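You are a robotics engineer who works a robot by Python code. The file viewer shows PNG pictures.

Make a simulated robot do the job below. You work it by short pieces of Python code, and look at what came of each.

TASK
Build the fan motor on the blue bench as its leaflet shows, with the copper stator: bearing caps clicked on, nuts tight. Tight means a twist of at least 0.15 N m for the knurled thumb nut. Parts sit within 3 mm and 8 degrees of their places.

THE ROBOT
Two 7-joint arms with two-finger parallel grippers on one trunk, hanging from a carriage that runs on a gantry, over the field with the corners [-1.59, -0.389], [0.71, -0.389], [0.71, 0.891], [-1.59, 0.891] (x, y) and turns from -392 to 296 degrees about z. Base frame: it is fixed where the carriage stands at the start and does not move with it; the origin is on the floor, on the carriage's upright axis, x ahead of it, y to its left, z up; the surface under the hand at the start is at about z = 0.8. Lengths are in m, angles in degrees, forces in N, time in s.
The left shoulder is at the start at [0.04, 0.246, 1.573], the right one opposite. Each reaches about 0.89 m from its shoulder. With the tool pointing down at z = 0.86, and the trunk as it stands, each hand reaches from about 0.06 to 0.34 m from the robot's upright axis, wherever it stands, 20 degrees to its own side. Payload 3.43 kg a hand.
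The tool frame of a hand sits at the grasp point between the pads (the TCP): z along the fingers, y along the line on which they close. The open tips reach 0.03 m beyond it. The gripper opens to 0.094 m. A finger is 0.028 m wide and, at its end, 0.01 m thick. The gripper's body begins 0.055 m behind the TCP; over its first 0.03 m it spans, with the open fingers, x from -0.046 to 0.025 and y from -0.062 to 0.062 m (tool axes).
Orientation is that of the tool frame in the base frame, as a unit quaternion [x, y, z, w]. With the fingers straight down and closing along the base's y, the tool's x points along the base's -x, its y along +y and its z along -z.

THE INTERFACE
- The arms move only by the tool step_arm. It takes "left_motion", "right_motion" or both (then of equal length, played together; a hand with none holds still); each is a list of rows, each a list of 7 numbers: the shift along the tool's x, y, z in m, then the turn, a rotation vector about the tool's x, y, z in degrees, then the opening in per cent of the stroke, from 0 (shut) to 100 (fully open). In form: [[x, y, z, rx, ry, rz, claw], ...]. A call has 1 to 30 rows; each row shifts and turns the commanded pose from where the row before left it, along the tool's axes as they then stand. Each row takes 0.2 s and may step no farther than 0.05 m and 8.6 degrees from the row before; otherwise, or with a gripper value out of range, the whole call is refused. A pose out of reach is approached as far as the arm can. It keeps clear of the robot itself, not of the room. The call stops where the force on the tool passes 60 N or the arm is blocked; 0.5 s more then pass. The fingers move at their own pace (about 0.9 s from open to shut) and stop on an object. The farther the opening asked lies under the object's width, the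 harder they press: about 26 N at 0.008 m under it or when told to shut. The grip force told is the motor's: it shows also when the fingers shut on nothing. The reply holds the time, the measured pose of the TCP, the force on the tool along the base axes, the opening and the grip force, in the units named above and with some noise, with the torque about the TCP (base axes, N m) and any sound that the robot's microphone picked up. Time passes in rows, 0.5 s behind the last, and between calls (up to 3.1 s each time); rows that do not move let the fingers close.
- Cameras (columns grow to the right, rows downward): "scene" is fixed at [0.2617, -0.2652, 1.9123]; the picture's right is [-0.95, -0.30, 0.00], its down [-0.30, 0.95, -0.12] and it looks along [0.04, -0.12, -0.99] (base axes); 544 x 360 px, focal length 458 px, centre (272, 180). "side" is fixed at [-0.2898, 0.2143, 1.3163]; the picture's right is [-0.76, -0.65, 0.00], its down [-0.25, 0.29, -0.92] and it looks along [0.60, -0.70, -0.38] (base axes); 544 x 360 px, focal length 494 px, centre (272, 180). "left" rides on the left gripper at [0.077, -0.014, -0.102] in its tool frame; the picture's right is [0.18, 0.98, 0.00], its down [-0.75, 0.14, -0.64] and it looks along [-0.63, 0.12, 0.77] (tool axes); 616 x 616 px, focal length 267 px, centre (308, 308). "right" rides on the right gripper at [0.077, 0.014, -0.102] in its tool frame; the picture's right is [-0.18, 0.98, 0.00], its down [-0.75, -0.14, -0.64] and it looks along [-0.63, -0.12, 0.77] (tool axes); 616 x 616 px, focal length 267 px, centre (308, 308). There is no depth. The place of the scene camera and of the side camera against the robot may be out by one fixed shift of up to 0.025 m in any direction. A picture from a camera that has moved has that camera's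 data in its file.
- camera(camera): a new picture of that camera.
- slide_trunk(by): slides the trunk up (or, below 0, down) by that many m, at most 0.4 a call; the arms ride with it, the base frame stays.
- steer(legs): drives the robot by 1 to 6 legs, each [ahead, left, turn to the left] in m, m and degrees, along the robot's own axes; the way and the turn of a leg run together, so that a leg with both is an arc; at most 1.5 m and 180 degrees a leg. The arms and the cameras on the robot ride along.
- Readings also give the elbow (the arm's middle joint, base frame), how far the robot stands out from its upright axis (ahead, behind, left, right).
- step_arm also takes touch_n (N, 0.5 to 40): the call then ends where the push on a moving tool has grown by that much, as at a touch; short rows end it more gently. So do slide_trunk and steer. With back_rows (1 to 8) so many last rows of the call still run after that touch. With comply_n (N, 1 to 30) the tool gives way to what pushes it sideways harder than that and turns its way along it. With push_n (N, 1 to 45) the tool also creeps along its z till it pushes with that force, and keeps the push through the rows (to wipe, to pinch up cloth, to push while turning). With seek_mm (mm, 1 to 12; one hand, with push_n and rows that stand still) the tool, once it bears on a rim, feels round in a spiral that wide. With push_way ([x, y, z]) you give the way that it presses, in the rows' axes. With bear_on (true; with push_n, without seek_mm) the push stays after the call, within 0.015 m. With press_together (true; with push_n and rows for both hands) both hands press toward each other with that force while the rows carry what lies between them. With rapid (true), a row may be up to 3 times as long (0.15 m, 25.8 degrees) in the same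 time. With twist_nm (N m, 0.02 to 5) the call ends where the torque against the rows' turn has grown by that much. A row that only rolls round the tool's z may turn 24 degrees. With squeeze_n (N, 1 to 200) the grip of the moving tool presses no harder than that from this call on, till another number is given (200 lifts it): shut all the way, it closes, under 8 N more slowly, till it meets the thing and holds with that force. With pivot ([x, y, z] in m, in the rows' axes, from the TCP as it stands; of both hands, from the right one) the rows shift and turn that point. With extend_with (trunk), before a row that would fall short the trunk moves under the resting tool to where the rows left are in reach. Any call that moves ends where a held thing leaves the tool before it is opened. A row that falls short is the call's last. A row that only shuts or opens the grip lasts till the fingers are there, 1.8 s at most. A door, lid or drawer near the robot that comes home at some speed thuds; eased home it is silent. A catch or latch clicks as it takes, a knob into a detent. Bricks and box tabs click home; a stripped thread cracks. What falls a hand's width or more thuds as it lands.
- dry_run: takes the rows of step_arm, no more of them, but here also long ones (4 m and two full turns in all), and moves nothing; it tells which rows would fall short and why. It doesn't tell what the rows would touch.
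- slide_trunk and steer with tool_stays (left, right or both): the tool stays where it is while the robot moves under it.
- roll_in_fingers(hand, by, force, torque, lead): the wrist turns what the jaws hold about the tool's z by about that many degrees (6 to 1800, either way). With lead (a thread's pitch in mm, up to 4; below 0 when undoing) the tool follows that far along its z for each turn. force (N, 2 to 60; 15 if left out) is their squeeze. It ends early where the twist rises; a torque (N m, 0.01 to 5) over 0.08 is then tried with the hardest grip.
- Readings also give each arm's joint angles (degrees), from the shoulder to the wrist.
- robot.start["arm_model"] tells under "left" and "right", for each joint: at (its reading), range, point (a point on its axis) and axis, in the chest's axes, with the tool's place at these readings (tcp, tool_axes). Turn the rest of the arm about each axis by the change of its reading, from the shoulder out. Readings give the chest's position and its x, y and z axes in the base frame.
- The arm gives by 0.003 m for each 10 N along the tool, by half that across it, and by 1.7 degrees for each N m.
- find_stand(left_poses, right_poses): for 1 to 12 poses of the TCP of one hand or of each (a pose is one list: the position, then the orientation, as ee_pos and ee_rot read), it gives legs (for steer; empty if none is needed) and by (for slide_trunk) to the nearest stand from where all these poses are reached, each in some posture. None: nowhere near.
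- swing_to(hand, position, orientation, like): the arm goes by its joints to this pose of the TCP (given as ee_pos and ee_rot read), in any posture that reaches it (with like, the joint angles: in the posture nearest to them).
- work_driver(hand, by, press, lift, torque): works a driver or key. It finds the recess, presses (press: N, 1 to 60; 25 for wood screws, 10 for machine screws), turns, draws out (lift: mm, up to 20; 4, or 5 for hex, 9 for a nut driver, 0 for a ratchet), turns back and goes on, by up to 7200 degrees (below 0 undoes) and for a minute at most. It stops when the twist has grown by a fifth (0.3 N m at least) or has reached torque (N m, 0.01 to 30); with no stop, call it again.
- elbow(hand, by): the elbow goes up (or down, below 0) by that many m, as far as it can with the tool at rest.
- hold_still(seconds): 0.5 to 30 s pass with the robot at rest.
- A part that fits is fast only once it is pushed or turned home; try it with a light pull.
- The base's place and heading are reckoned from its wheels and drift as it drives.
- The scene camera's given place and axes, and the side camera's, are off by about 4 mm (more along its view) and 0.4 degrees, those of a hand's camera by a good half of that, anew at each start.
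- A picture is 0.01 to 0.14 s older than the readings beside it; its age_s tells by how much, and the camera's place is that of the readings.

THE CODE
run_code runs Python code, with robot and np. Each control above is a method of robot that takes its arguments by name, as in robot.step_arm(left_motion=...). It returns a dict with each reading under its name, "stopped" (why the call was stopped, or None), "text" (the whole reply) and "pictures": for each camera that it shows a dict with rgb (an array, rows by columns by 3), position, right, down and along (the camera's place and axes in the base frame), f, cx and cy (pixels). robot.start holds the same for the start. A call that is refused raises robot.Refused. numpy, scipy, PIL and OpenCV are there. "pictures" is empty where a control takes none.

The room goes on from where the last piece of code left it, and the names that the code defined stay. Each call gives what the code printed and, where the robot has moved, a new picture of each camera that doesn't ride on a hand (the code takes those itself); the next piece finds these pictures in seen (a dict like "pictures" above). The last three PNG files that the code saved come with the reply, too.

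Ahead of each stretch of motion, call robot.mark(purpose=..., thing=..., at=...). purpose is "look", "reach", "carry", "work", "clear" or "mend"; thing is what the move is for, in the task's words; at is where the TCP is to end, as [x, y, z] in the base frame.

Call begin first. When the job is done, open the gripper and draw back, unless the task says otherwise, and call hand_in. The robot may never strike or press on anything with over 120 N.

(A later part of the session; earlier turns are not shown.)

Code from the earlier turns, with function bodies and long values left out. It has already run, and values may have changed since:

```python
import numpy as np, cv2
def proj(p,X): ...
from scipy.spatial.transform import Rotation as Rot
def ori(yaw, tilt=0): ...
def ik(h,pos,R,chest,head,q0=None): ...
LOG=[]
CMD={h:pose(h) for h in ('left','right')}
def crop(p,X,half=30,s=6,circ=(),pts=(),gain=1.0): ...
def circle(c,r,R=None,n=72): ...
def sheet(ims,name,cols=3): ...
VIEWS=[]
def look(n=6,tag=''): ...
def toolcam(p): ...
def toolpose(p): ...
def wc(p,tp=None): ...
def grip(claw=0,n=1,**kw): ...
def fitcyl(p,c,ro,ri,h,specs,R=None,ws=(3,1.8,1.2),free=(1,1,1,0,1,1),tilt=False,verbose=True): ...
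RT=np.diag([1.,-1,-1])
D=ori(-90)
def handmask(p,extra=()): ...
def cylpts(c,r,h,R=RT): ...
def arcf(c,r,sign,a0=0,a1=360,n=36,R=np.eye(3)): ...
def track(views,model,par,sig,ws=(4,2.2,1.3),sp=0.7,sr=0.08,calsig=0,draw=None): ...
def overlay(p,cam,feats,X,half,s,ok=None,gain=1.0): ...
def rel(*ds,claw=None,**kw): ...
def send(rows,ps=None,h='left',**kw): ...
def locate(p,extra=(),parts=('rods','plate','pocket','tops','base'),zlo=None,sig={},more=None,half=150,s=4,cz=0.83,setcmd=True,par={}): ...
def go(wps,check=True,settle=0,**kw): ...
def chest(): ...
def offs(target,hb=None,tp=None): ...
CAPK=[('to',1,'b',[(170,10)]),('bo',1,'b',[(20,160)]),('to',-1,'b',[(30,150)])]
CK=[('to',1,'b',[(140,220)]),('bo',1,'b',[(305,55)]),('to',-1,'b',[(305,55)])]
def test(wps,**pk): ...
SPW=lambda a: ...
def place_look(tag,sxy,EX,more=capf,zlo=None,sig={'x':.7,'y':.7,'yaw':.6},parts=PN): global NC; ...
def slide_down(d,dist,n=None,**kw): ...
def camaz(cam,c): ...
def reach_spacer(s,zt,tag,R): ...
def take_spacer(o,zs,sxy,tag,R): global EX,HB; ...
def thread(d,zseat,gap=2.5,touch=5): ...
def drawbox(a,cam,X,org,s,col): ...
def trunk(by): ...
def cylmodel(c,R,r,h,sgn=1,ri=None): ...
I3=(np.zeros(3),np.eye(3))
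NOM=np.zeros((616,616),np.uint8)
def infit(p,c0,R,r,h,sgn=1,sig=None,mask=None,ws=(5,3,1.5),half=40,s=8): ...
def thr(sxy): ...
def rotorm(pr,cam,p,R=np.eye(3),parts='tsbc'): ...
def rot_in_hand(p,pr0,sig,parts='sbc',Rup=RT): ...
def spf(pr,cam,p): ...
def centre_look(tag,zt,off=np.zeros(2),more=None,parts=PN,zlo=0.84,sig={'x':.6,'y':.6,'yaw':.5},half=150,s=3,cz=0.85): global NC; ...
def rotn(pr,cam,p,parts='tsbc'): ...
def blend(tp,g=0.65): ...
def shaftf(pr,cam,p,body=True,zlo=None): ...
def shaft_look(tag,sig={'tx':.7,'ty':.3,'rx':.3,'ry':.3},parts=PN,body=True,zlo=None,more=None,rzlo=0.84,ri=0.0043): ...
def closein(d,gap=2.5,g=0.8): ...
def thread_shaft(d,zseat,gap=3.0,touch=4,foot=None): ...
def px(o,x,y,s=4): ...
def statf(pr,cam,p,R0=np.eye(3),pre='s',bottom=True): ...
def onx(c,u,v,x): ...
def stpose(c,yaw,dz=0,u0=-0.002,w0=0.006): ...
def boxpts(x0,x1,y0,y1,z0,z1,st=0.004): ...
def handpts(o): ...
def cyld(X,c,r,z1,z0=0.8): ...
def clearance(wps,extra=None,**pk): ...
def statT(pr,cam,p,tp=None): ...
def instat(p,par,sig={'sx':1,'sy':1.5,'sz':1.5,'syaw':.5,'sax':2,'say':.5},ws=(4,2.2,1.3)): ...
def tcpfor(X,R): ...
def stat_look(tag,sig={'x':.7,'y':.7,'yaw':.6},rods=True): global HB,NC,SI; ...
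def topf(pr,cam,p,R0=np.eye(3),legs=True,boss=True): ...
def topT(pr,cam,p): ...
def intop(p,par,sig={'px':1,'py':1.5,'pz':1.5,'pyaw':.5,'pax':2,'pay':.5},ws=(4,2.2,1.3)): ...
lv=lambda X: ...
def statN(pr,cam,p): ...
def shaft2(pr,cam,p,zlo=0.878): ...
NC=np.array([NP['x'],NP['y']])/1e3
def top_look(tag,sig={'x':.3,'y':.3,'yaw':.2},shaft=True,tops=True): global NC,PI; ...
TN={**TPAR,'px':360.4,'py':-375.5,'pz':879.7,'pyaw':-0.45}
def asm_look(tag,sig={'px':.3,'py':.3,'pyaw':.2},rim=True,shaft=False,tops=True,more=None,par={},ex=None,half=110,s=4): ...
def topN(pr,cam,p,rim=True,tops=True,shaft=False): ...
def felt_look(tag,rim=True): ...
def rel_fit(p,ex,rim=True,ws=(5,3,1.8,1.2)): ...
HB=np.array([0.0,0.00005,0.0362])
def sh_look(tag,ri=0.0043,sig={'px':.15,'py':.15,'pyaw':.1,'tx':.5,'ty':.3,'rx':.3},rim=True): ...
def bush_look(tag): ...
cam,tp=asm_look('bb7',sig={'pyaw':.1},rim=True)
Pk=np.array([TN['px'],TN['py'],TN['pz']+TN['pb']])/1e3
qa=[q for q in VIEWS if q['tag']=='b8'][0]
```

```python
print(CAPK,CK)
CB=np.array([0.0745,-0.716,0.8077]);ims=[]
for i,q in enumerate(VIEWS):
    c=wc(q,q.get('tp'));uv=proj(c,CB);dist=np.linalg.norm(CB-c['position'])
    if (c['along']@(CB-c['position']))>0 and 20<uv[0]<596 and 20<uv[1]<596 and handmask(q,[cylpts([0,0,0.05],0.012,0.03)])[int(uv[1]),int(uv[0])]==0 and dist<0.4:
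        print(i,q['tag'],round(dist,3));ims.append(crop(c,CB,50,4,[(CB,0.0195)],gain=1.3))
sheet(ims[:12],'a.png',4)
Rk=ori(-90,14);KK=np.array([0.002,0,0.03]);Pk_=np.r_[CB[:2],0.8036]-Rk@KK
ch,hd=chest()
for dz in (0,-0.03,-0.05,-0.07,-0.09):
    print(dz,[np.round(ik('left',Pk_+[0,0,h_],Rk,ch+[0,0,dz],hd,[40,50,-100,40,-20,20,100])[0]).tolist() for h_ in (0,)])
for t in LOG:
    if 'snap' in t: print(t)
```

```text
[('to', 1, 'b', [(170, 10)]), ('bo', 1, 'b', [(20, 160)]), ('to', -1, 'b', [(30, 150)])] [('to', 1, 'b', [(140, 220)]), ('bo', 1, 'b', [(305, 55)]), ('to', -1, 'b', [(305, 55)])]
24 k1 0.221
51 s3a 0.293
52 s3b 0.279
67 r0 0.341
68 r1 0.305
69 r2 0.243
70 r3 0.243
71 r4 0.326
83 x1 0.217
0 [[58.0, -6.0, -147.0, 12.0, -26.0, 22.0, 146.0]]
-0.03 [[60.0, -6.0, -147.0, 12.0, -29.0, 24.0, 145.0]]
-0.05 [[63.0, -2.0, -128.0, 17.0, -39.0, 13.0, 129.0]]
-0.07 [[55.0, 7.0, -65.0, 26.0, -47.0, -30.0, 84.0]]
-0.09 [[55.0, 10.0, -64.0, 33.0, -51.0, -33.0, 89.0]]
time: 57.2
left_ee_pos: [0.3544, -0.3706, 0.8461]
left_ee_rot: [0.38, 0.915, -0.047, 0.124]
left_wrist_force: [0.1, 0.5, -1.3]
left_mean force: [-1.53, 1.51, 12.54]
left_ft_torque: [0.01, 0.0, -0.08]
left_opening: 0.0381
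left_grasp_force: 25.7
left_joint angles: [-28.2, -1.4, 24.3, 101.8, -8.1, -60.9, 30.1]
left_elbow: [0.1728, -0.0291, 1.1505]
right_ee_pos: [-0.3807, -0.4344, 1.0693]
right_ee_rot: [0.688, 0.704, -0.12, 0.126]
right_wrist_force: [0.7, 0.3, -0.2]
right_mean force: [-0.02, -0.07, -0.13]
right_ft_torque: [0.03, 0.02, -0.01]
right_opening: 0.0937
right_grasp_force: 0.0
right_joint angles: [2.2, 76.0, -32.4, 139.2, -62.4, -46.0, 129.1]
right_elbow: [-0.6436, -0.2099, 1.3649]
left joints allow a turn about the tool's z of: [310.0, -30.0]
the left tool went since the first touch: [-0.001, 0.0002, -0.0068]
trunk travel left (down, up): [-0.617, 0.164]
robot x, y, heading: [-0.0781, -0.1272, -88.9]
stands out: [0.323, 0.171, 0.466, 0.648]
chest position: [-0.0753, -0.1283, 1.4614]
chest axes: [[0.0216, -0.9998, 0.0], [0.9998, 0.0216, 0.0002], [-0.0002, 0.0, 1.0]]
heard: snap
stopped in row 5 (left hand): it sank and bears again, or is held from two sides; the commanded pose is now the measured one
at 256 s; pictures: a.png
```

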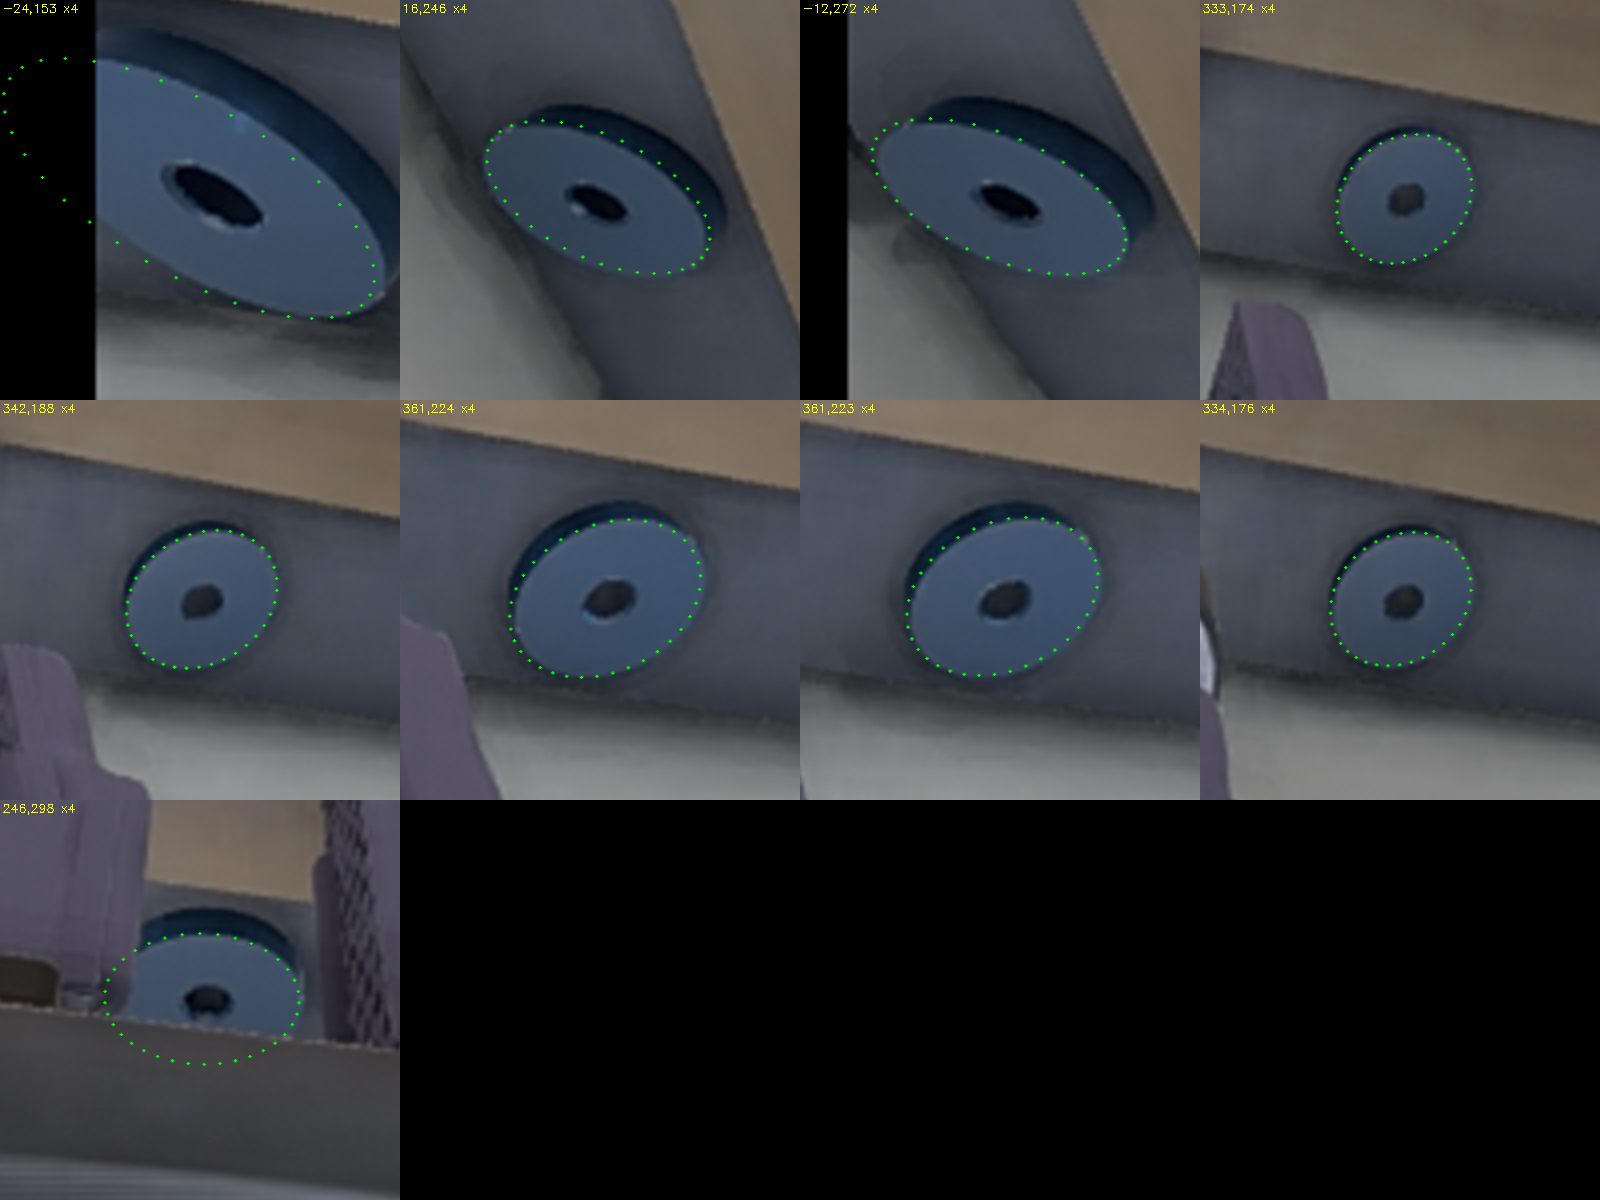

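```python
CB=np.array([0.075,-0.716,0.8077]);Pk_=np.r_[CB[:2],0.8036]-Rk@KK
pc=CMD['left'][0]
wI=[(np.r_[pc[:2],0.998],D,40),(np.array([0.27,-0.47,0.995]),ori(-90,4),50),(Pk_+[0,0.006,0.085+0.022],Rk,58)]
clearance(wI,rad=0.02)
if test(wI,rad=0.02):
    robot.mark(purpose='reach',thing='blue bearing cap',at=[float(x) for x in Pk_])
    r=go(wI,rad=0.02)
    r=trunk(-0.085)
    p=look(tag='cb1');cam=wc(p);tp=toolpose(p)
    o=fitcyl(cam,CB,0.0195,0.0052,0.0077,[('to',0,'b',[(150,30)]),('bo',1,'b',[(20,160)]),('to',-1,'b',[(30,150)]),('ti',1,'b')] if False else [('bo',1,'b',[(20,160)]),('to',-1,'b',[(30,150)]),('ti',1,'b')],free=(1,1,0,0,1,0))
    d=(np.r_[o[0][:2],0.8036]-Rk@KK-tp[0])*1e3;print(d,(tp[0]-CMD['left'][0])*1e3)
    sheet([p['rgb'],crop(cam,CB,50,6,[(g[0],g[1]) for g in o[4]],gain=1.3)],'a.png',2)
```

```text
[[ 12  14  20  29  53  89 127 163 193 219 250 283 315 338]
 [ 18  39  69  77  77  86 108 137 172 207 235 261 288 309]
 [ 99 126 158 166 165 161 153 146 138 131 124 116 110 108]]
14 every row is in reach
t 259.4 pos [  70.8 -705.   940.3] err [-4.2 -0.3  0.1] [-0.14 -0.15  0.1 ] F [1.2, -0.4, -0.4] T [0.05, 0.03, -0.03] open 0.0568 grip 0.0 q [65.3, 12.4, -93.7, 41.2, -52.9, -15.3, 113.8] 
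t 261.0 pos [  70.2 -705.9  855. ] err [-4.8 -1.2 -0.2] [-0.22 -0.07  0.09] F [-0.9, 0.0, 0.7] T [0.0, -0.03, -0.03] open 0.0537 grip 0.0 q [65.6, 12.2, -94.4, 41.2, -52.7, -14.8, 114.3] 
cyl c [  74.66 -716.51  807.7 ] OD 39.0 ID 9.9 h 7.7 tilt [0. 0.] res px 0.39 [22, 25, 72]
[  4.10002321  -4.62579106 -22.17609938] [-4.43854032 -1.8861205   0.17609938]
at 261 s; pictures: scene, side, a.png
```

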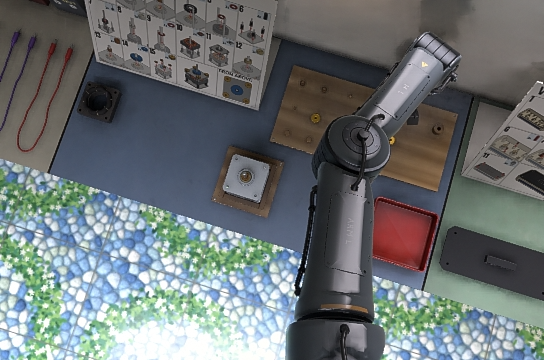

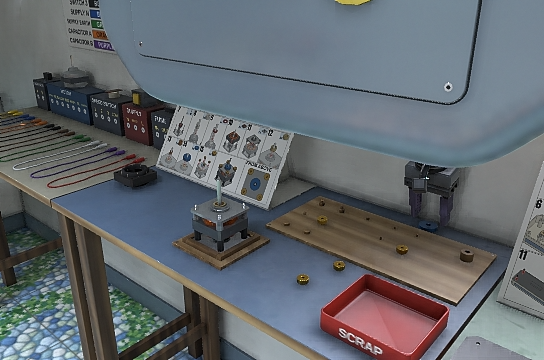

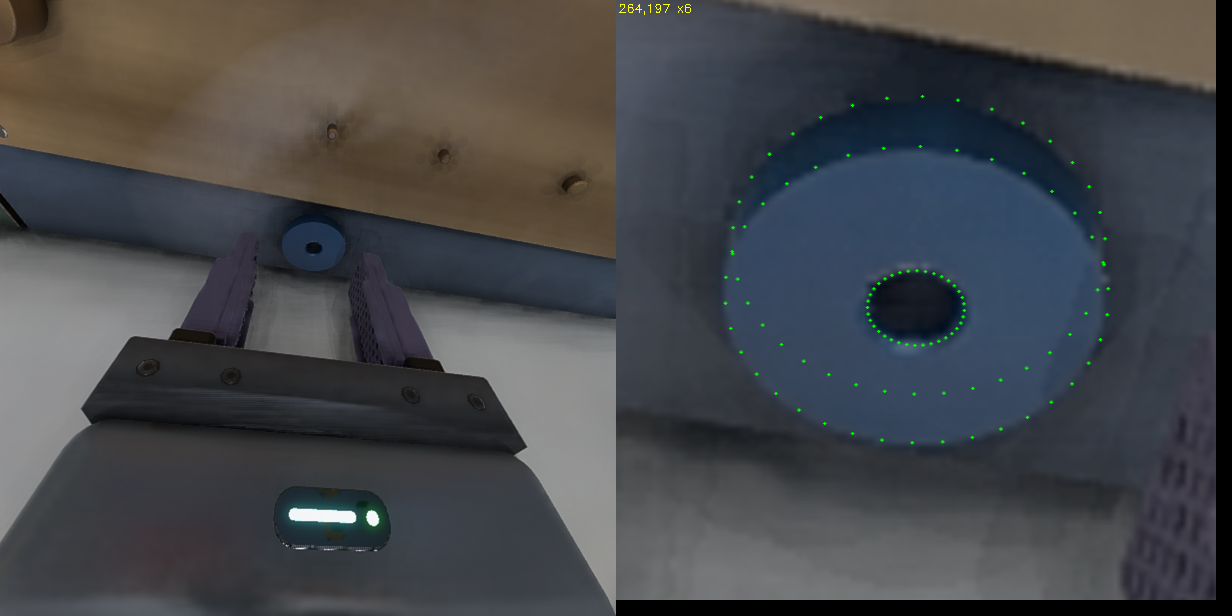

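```python
CMD['left']=(tp[0],CMD['left'][1]);CBm=o[0]
r=rel((1.2,-2.2,-5),(0.9,-1.8,-5),(0.3,-1.2,-5),(0,0,-4),(0,0,-3),touch_n=4)
p=look(tag='cb2');cam=wc(p);tp=toolpose(p)
o=fitcyl(cam,CBm,0.0195,0.0052,0.0077,[('bo',1,'b',[(30,150)]),('to',-1,'b',[(30,150)]),('ti',1,'b')],free=(1,1,0,0,1,0))
d=(np.r_[o[0][:2],0.8036]-Rk@KK-tp[0])*1e3;print(d,(tp[0]-CMD['left'][0])*1e3)
sheet([p['rgb'],crop(cam,CB,50,6,[(g[0],g[1]) for g in o[4]],gain=1.3)],'a.png',2)
```

```text
t 262.5 pos [  75.6 -709.8  833.3] err [ 2.6  2.  -0.1] [-0.14 -0.15  0.1 ] F [-0.3, 0.9, 0.3] T [-0.02, 0.0, -0.03] open 0.0537 grip 0.1 q [63.7, 7.7, -95.3, 31.0, -49.9, -11.3, 110.0] 
cyl c [  75.87 -716.58  807.7 ] OD 39.0 ID 11.12 h 7.7 tilt [0. 0.] res px 0.2 [13, 25, 53]
[ 0.56608513 -0.74835056 -0.60766612] [2.34357815 1.25447872 0.43156674]
at 262 s; pictures: scene, side, a.png
```

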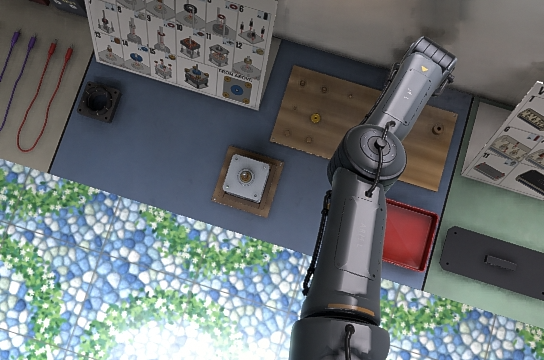

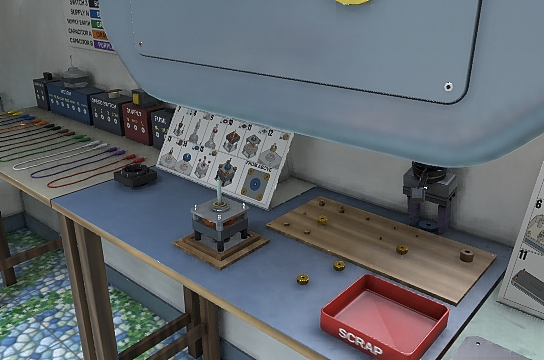

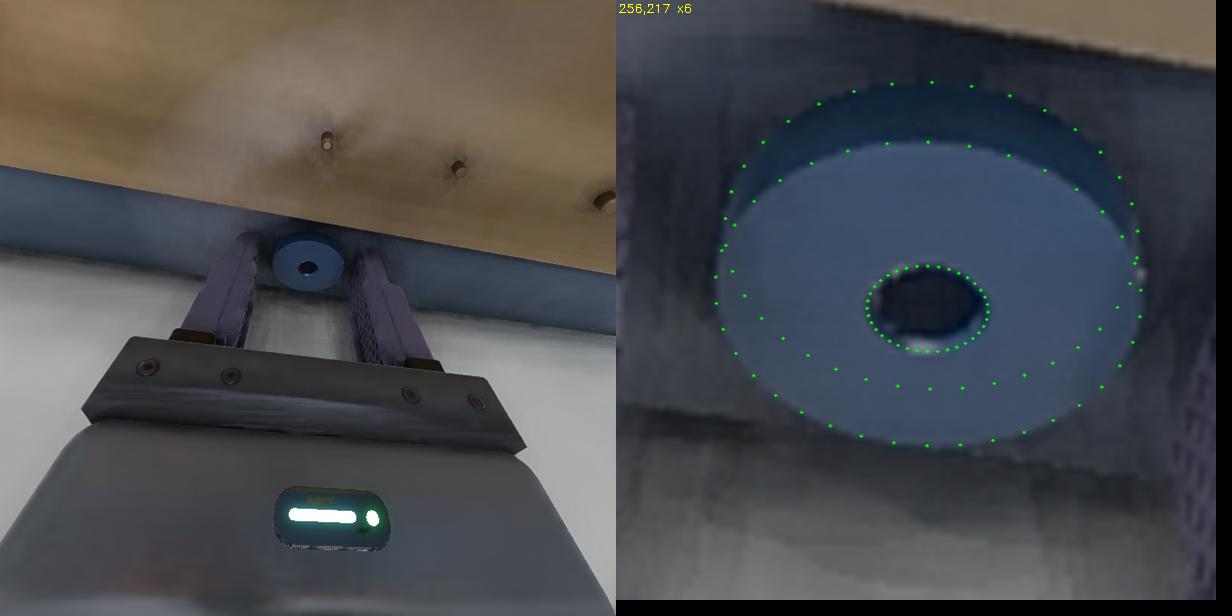

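```python
r=grip(0,squeeze_n=24)
RL14=Rk.T
def incap(p,par=None,sig={'cx':.5,'cy':1,'cz':.7,'ax':3,'ay':.5},ws=(3,2,1.3),far=True):
    def m(pr,cam,q):
        R=RL14@Rot.from_rotvec(np.radians([pr['ax'],pr['ay'],0])).as_matrix();c=RL14@np.array([pr['cx'],pr['cy'],pr['cz']])/1e3
        fe=[arcf(c,0.0195,0,30,150,24,R),arcf(c-R[:,2]*0.0077,0.0195,0,35,145,24,R)]
        if far: fe+=[arcf(c,0.0195,0,215,325,24,R),arcf(c,0.00556,0,0,360,24,R)]
        return fe
    pr,cs=track([(p,NOM,I3)],m,par or CI,sig,ws=ws,sp=1e-4,sr=1e-5)
    incap.im=overlay(p,cs[0][0],m(pr,cs[0][0],p),RL14@np.array([pr['cx'],pr['cy'],pr['cz']])/1e3,50,8,track.E[0][2],gain=1.4);return pr
p=look(tag='cb3');tp=toolpose(p)
c_=(np.array([tp[0][0],o[0][1],0.8077])-tp[0])*1e3
CI={'cx':0,'cy':c_[1],'cz':c_[2],'ax':0,'ay':0};print(CI)
CI=incap(p)
sheet([p['rgb'],incap.im],'a.png',2)
```

```text
t 263.4 pos [  75.1 -709.4  833.3] err [ 2.1  2.4 -0.1] [-0.14 -0.15  0.1 ] F [-0.1, -0.5, 1.4] T [0.04, 0.01, 0.0] open 0.0374 grip 25.7 q [63.7, 7.8, -95.2, 31.3, -49.9, -11.4, 110.1] 
{'cx': 0, 'cy': np.float64(-6.409086395599006), 'cz': np.float64(-26.100736013417002), 'ax': 0, 'ay': 0}
{'cx': (np.float64(0.06), np.float64(0.17)), 'cy': (np.float64(-6.32), np.float64(0.52)), 'cz': (np.float64(-26.02), np.float64(0.54)), 'ax': (np.float64(-0.23), np.float64(0.57)), 'ay': (np.float64(0.03), np.float64(0.46))}
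  cb3 corr [-0. -0.  0. -0.  0.  0.] sd [0. 0. 0.] n 84
at 263 s; pictures: scene, side, a.png
```

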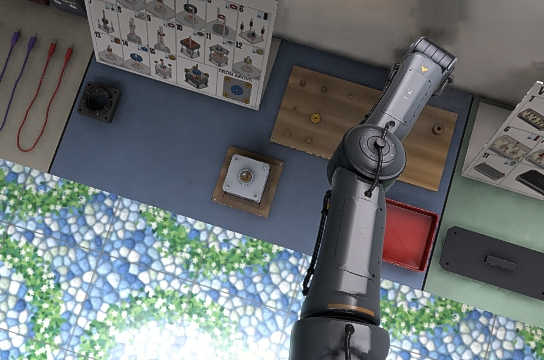

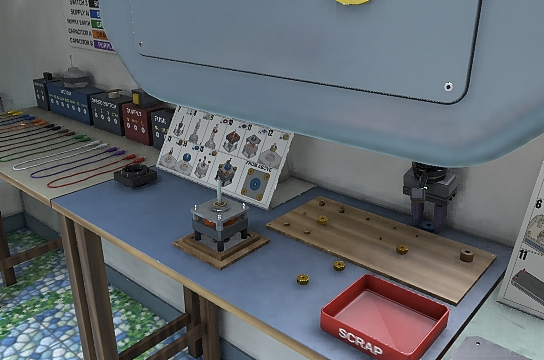

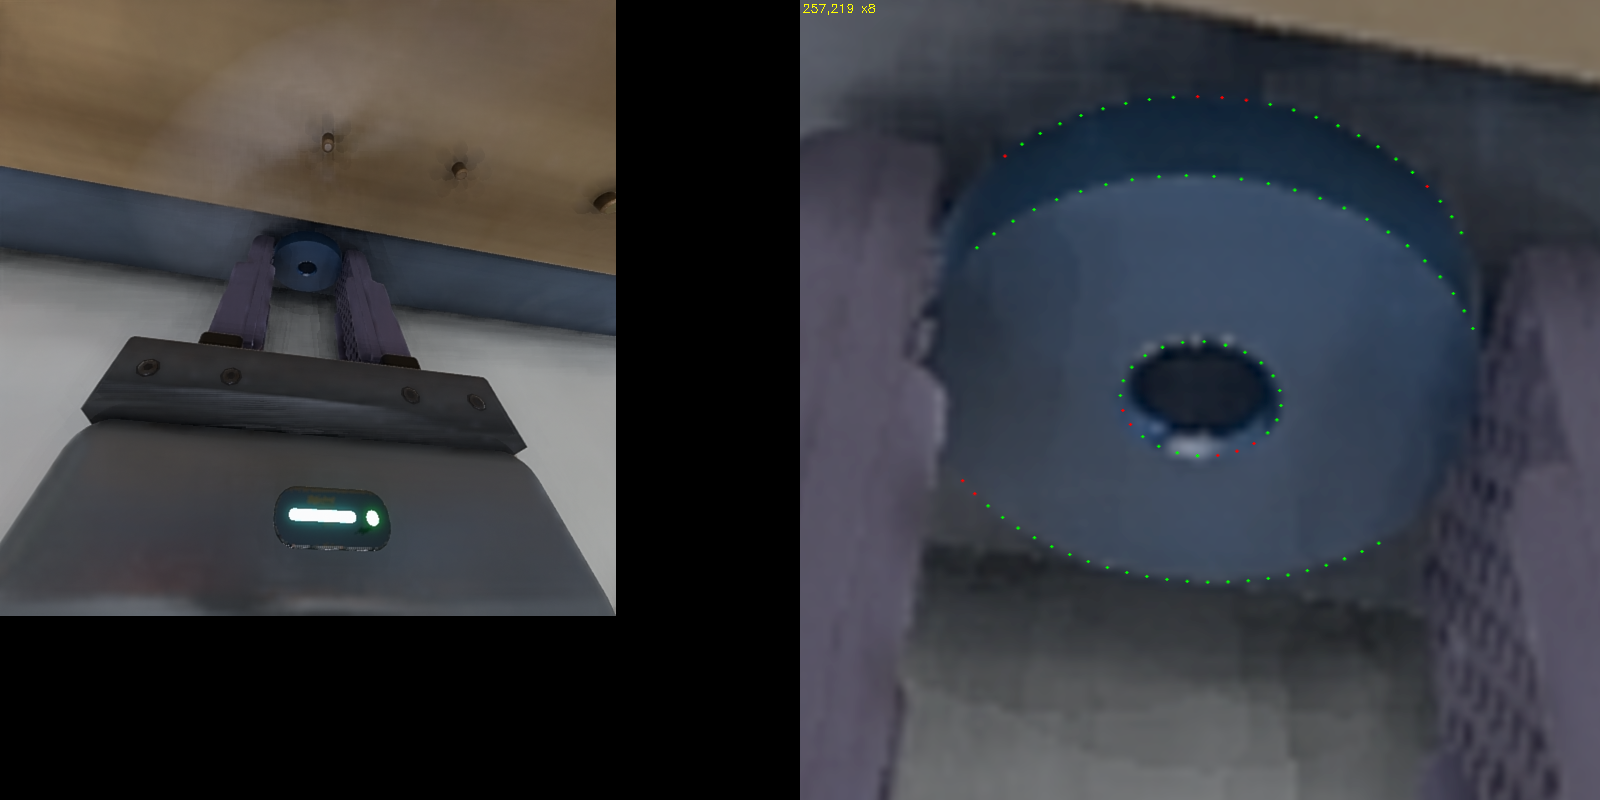

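```python
HB=RL14@np.array([0,-0.00635,-0.02805])   # lower edge of the cap's hole
CAPP=(RL14@(np.r_[circle([0,-0.00635,-0.026],0.02,np.eye(3),24),circle([0,-0.00635,-0.034],0.02,np.eye(3),24)]).T).T;EX=[CAPP]
robot.mark(purpose='carry',thing='blue bearing cap',at=[0.3606,-0.3695,0.918])
r=trunk(0.085)
Tg=np.array([0.3609,-0.3760,0.9407])
wJ=[(np.array([0.20,-0.55,0.985]),Rk,0),(tcpfor(Tg+[0,0,0.022],Rk),Rk,0),(tcpfor(Tg+[0,0,0.012],Rk),Rk,0)]
clearance([(w[0],w[1],40) for w in wJ],extra=CAPP,rad=0.03)
if test(wJ,rad=0.03):
    r=go(wJ,rad=0.03)
    d=sh_look('cb4',ri=0.0048,sig={'pyaw':.1,'tx':.5,'ty':.3,'rx':.3})
    CI=incap(VIEWS[-1],sig={'cx':.2,'cy':.3,'cz':.3,'ax':2,'ay':.3})
```

```text
t 265.0 pos [  74.1 -709.8  917.6] err [ 1.1  2.  -0.8] [-0.22 -0.07  0.09] F [0.1, 0.1, -0.5] T [-0.03, -0.02, 0.01] open 0.0374 grip 26.4 q [63.7, 7.7, -95.7, 31.0, -49.7, -11.0, 110.3] 
[[332 297 264 234 206 181 152 120  84  48  20  16  16]
 [299 269 242 219 202 171 136 103  78  66  66  67  62]
 [ 86  95 107 119 132 143 150 152 153 154 155 156 147]]
13 every row is in reach
t 268.1 pos [ 363.1 -369.   980.2] err [ 2.2  0.6 -0.6] [-0.21 -0.08  0.01] F [0.3, 0.0, 0.3] T [-0.01, 0.06, 0.01] open 0.0374 grip 25.6 q [52.1, 88.8, -99.1, 114.7, -31.3, -22.4, 102.2] 
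{'pyaw': (np.float64(-0.34), np.float64(0.09)), 'tx': (np.float64(361.04), np.float64(0.25)), 'ty': (np.float64(-376.0), np.float64(0.3)), 'rx': (np.float64(360.66), np.float64(0.28))}
  cb4 corr [-0.28  0.65  0.89 -0.   -0.02 -0.01] sd [0.13 0.16 0.26] n 233
TCP [ 362.79 -368.51  981.48] vs cmd [1.89 1.14 0.73] [-0.16 -0.13  0.04]
to go [ -1.82  -1.06 -12.78]
{'cx': (np.float64(-0.02), np.float64(0.13)), 'cy': (np.float64(-6.22), np.float64(0.2)), 'cz': (np.float64(-26.12), np.float64(0.22)), 'ax': (np.float64(0.56), np.float64(0.45)), 'ay': (np.float64(0.07), np.float64(0.28))}
  cb4 corr [-0.  0. -0. -0. -0.  0.] sd [0. 0. 0.] n 81
at 268 s; pictures: scene, side, a.png
```

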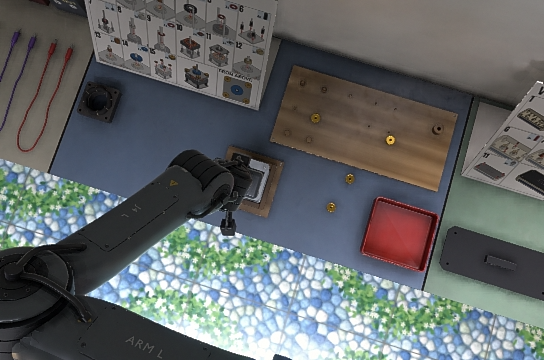

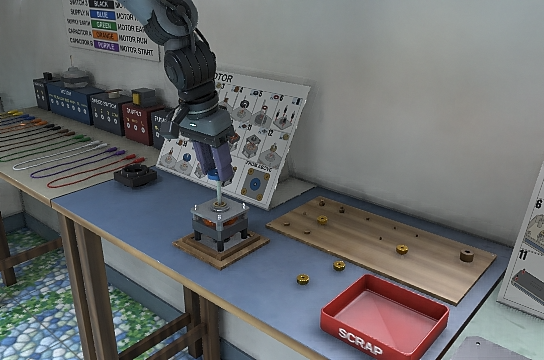

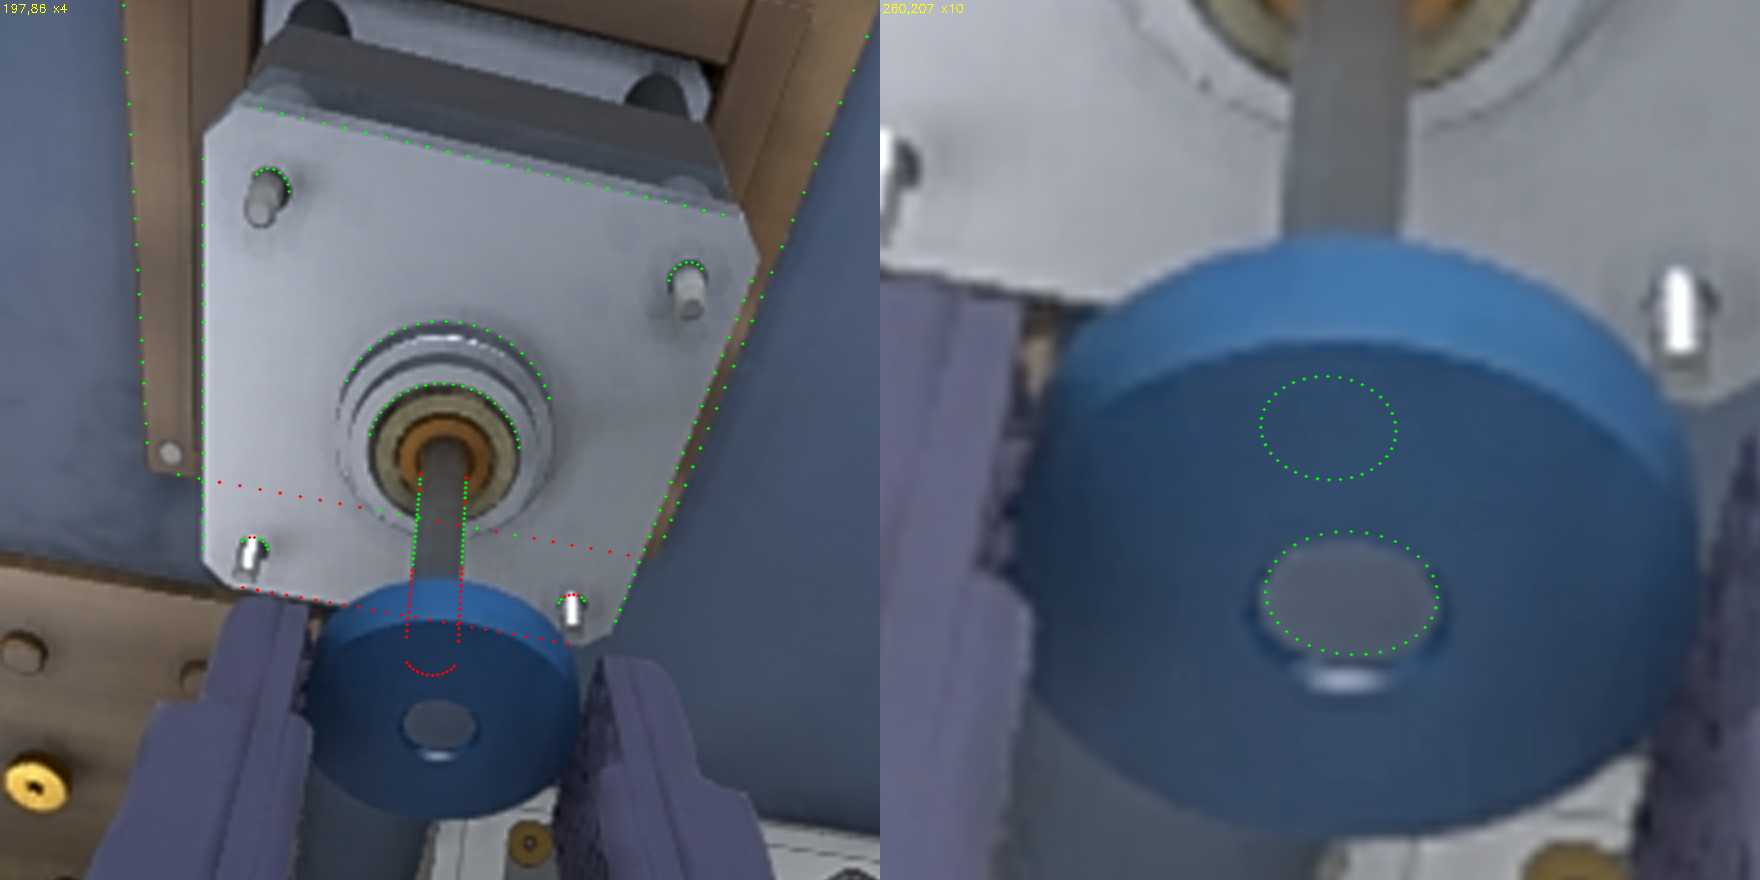

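```python
r=rel((-0.7,-0.35,-4),(-0.35,-0.2,-4),(0,0,-3),(0,0,-2),(0,0,-2),(0,0,-2.5),(0,0,-3.5),*([(-0.04,0.02,-5)]*7),touch_n=3)
def cap_look(tag):
    global CI
    cam,tp=asm_look(tag,sig={'pyaw':.1},rim=False,more=lambda pr,cam,q:topN(pr,cam,q)[5:6])
    CI=incap(VIEWS[-1],sig={'cx':.2,'cy':.3,'cz':.5,'ax':4,'ay':.3},far=False)
    R=tp[1]@RL14@Rot.from_rotvec(np.radians([CI['ax'],CI['ay'],0])).as_matrix();ct=tp[0]+tp[1]@RL14@np.array([CI['cx'],CI['cy'],CI['cz']])/1e3
    Pk=np.array([TN['px'],TN['py'],TN['pz']+TN['pb']])/1e3;d=(Pk-(ct-R[:,2]*0.0077))*1e3;print('skirt to rim',np.round(d,2),'cap top z',round(ct[2]*1e3,2))
    sheet([locate.im,incap.im],'a.png',2);return d
d=cap_look('cb5')
```

```text
t 271.4 pos [ 362.1 -368.6  925.2] err [ 0.6  0.3 -0.3] [-0.14 -0.15  0.1 ] F [-0.5, -0.4, -0.4] T [0.01, 0.0, 0.01] open 0.0374 grip 25.7 q [47.0, 81.9, -101.6, 106.8, -23.2, -22.3, 99.9] 
{'pyaw': (np.float64(-0.32), np.float64(0.09))}
  cb5 corr [-0.38  0.61  0.71 -0.02  0.01 -0.02] sd [0.1  0.14 0.19] n 147
TCP [ 361.62 -368.03  925.87] vs cmd [0.17 0.89 0.4 ] [-0.1  -0.14  0.09]
{'cx': (np.float64(-0.08), np.float64(0.16)), 'cy': (np.float64(-6.18), np.float64(0.25)), 'cz': (np.float64(-26.25), np.float64(0.38)), 'ax': (np.float64(1.08), np.float64(1.24)), 'ay': (np.float64(0.06), np.float64(0.3))}
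  cb5 corr [-0.  0. -0. -0. -0. -0.] sd [0. 0. 0.] n 43
skirt to rim [-0.95 -1.74 -3.69] cap top z 899.63
at 271 s; pictures: scene, side, a.png
```

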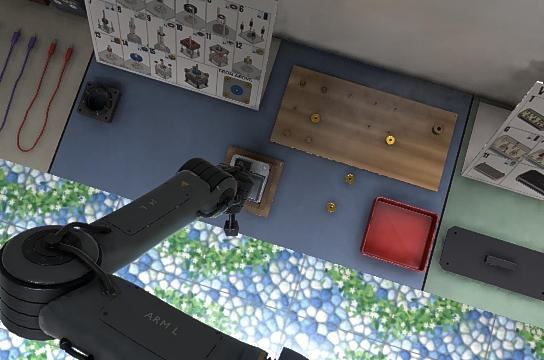

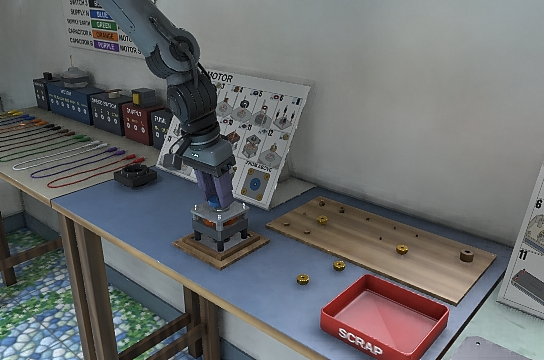

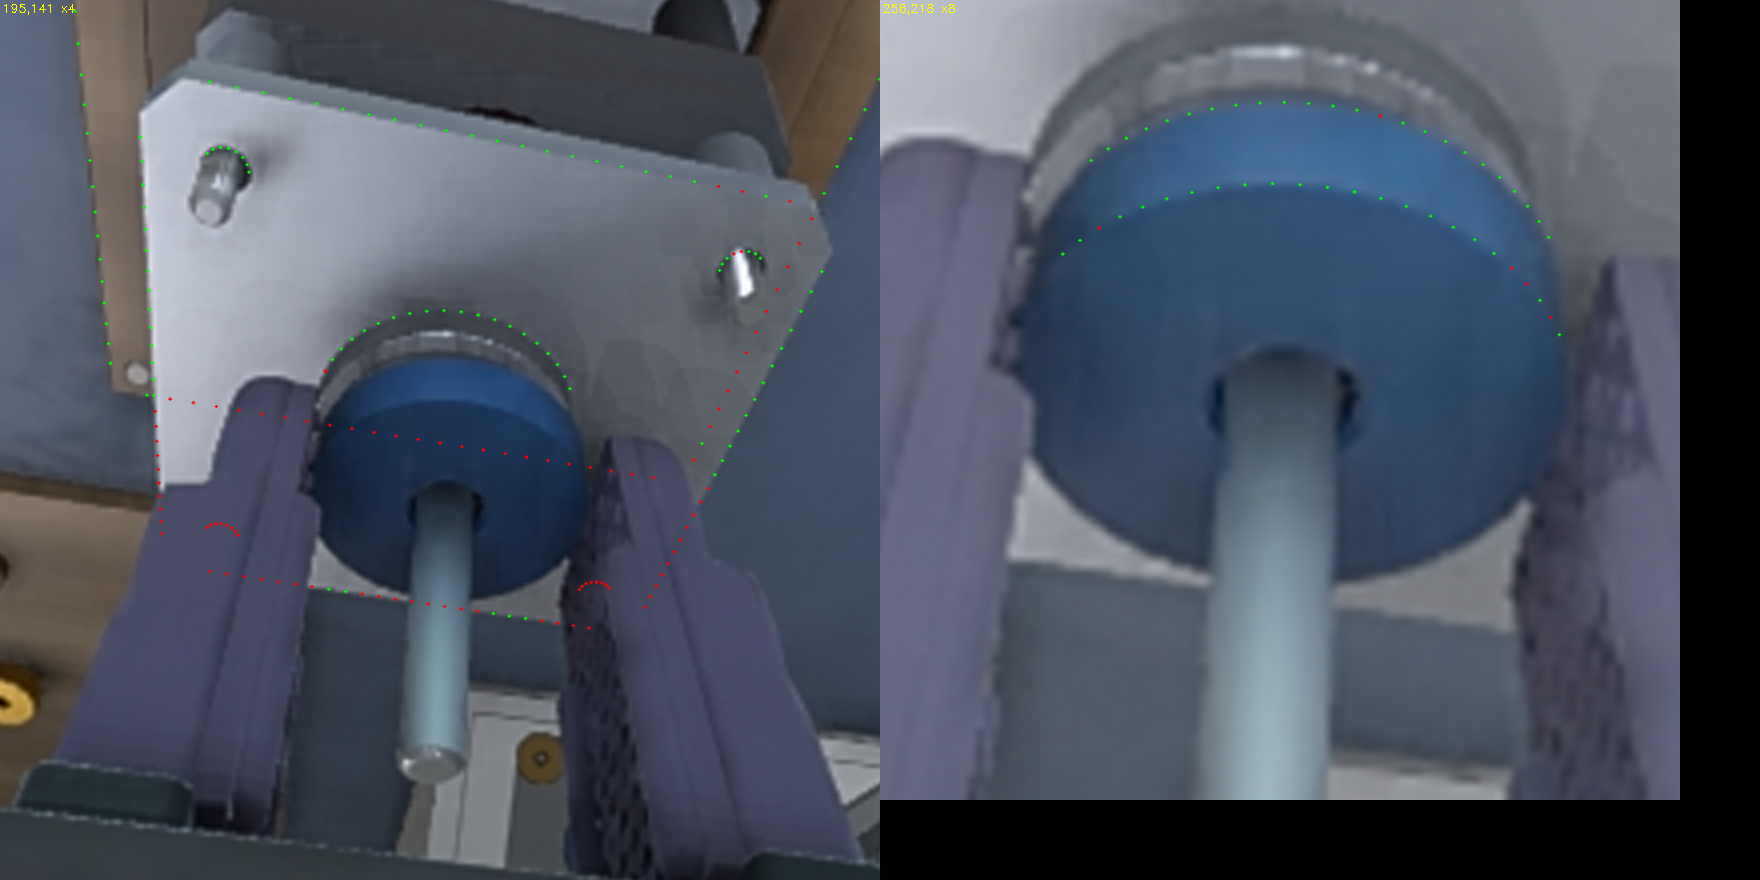

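```python
r=rel((-0.7,-1.1,-0.8),(0,0,-1.2),(0,0,-1.2),(0,0,-1.2),(0,0,-1.2),(0,0,-1.0),touch_n=3)
d=cap_look('cb6')
```

```text
t 273.2 pos [ 359.7 -369.6  917.8] err [0. 0. 0.] [-0.14 -0.15  0.1 ] F [-0.1, 0.4, 0.4] T [0.0, 0.0, -0.01] open 0.0374 grip 26.3 q [46.6, 80.9, -101.6, 105.8, -22.7, -22.3, 100.0] STOP
   > stopped in row 6 (left hand): the force on the tool changed by as much as was asked; the commanded pose now lies on the row's line, as far along as the tool got
{'pyaw': (np.float64(-0.28), np.float64(0.09))}
  cb6 corr [-0.14  0.93  0.85 -0.03  0.06 -0.02] sd [0.12 0.15 0.21] n 149
TCP [ 360.33 -369.62  920.05] vs cmd [ 0.63 -0.02  2.25] [-0.19 -0.07  0.12]
{'cx': (np.float64(-0.11), np.float64(0.15)), 'cy': (np.float64(-6.2), np.float64(0.24)), 'cz': (np.float64(-26.25), np.float64(0.37)), 'ax': (np.float64(0.47), np.float64(1.7)), 'ay': (np.float64(0.07), np.float64(0.3))}
  cb6 corr [ 0.  0. -0. -0.  0.  0.] sd [0. 0. 0.] n 42
skirt to rim [0.41 0.01 2.13] cap top z 893.82
at 273 s; pictures: scene, side, a.png
```

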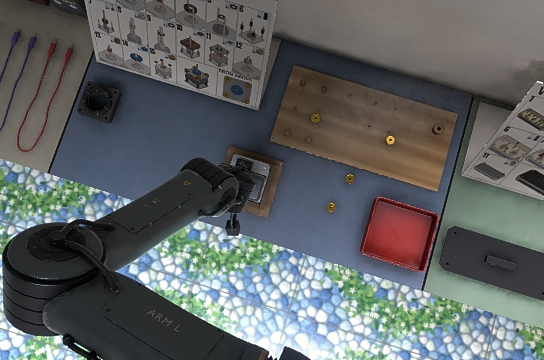

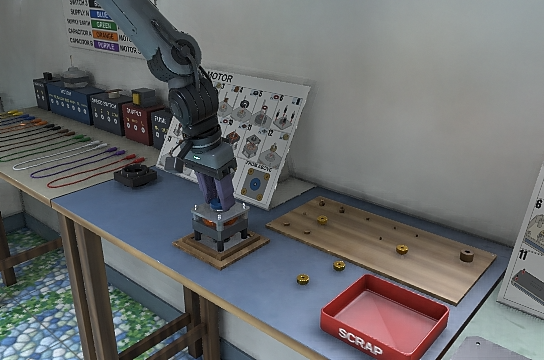

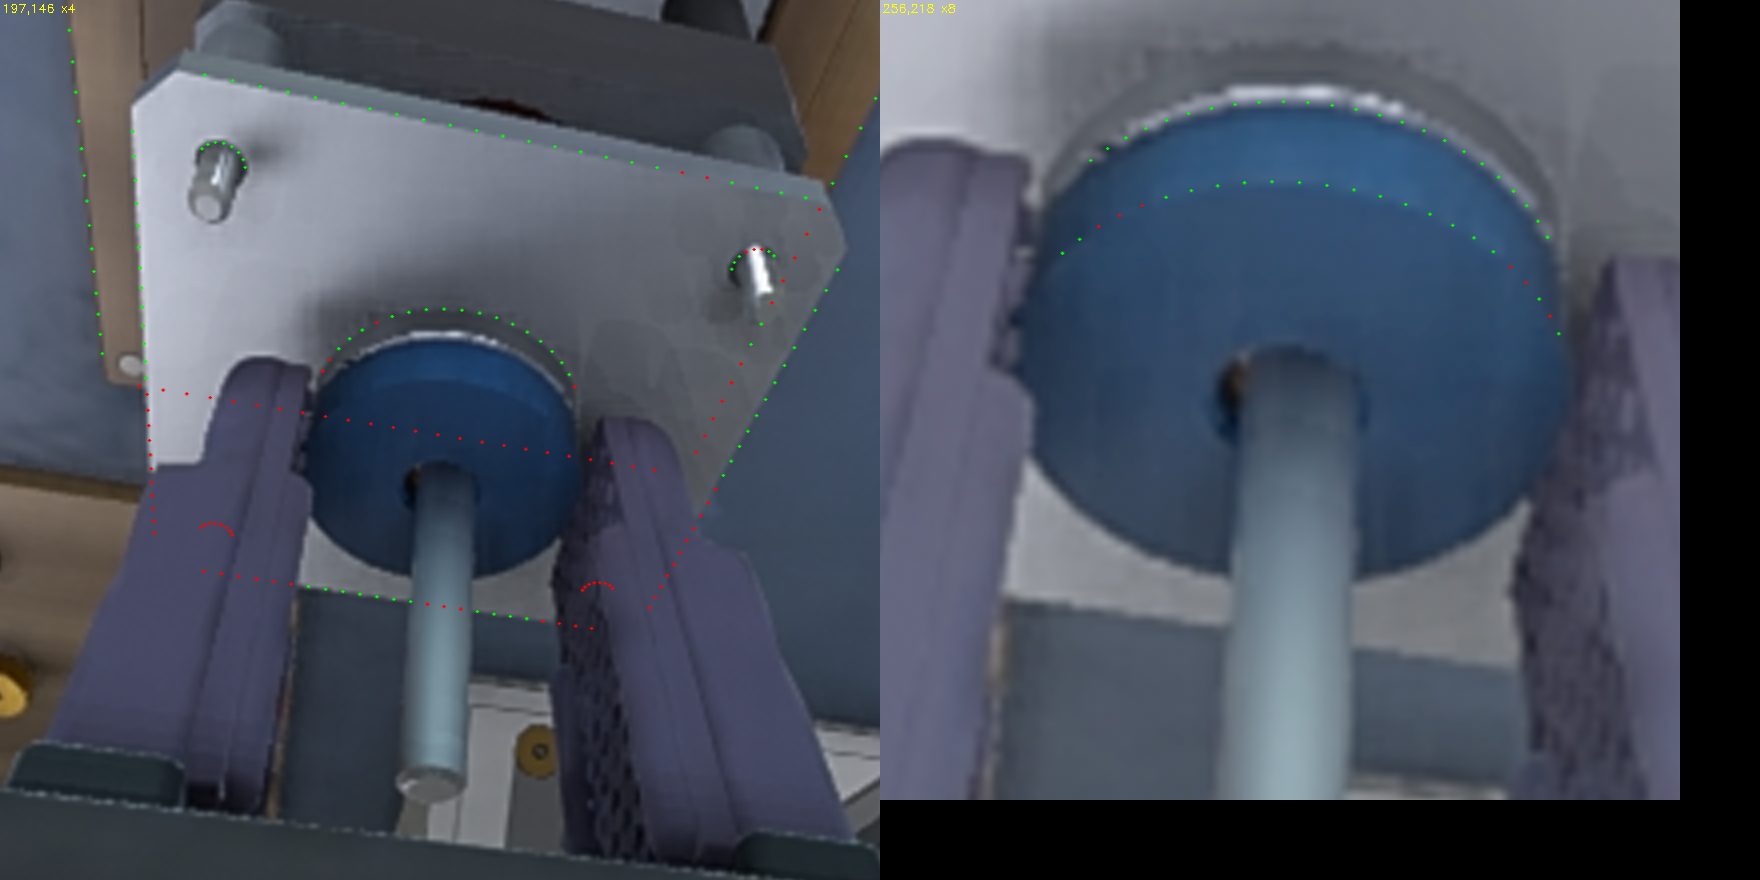

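```python
robot.mark(purpose='work',thing='blue bearing cap',at=[0.3603,-0.3696,0.917])
pw=[float(x) for x in CMD['left'][1].T@[0,0,-1]]
r=send([[0,0,0,0,0,0,0]]*8,None,push_n=19,push_way=pw)
print(r['text'])
d=cap_look('cb7')
```

```text
t 275.1 pos [ 360.7 -370.7  915. ] err [0. 0. 0.] [-0.38 -0.03  0.41] F [-2.0, 2.1, 15.9] T [0.0, 0.05, 0.22] open 0.0374 grip 25.8 q [45.9, 80.2, -101.7, 105.1, -21.7, -22.2, 100.1] 
   > heard: snap
time: 275.1
left_ee_pos: [0.3607, -0.3707, 0.915]
left_ee_rot: [0.699, 0.704, -0.088, 0.089]
left_wrist_force: [-2.0, 2.1, 15.9]
left_mean force: [-1.52, 3.24, 14.75]
left_ft_torque: [0.0, 0.05, 0.22]
left_opening: 0.0374
left_grasp_force: 25.8
left_joint angles: [45.9, 80.2, -101.7, 105.1, -21.7, -22.2, 100.1]
left_elbow: [0.4746, -0.1574, 1.3985]
right_ee_pos: [-0.4068, -0.378, 1.0663]
right_ee_rot: [0.689, 0.704, -0.12, 0.126]
right_wrist_force: [-0.9, -0.1, -0.2]
right_mean force: [0.06, -0.02, -0.12]
right_ft_torque: [-0.01, 0.02, 0.03]
right_opening: 0.0937
right_grasp_force: 0.0
right_joint angles: [2.5, 76.2, -32.9, 139.0, -61.9, -46.0, 128.8]
right_elbow: [-0.6721, -0.1568, 1.3603]
left joints allow a turn about the tool's z of: [270.0, -70.0]
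trunk travel left (down, up): [-0.613, 0.168]
robot x, y, heading: [-0.1019, -0.0694, -88.7]
stands out: [0.339, 0.094, 0.643, 0.648]
chest position: [-0.1017, -0.0725, 1.4607]
chest axes: [[0.0205, -0.9998, 0.0002], [0.9998, 0.0205, 0.0006], [-0.0006, 0.0002, 1.0]]
heard: snap
{'pyaw': (np.float64(-0.25), np.float64(0.09))}
  cb7 corr [-0.32  0.84  0.36 -0.03  0.06 -0.01] sd [0.12 0.17 0.2 ] n 143
TCP [ 360.45 -370.55  915.64] vs cmd [-0.25  0.15  0.64] [-0.34  0.03  0.46]
{'cx': (np.float64(-0.06), np.float64(0.17)), 'cy': (np.float64(-6.52), np.float64(0.25)), 'cz': (np.float64(-25.58), np.float64(0.39)), 'ax': (np.float64(4.77), np.float64(1.56)), 'ay': (np.float64(0.1), np.float64(0.3))}
  cb7 corr [ 0. -0.  0.  0.  0.  0.] sd [0. 0. 0.] n 43
skirt to rim [0.27 0.77 5.82] cap top z 890.1
at 275 s; pictures: scene, side, a.png
```

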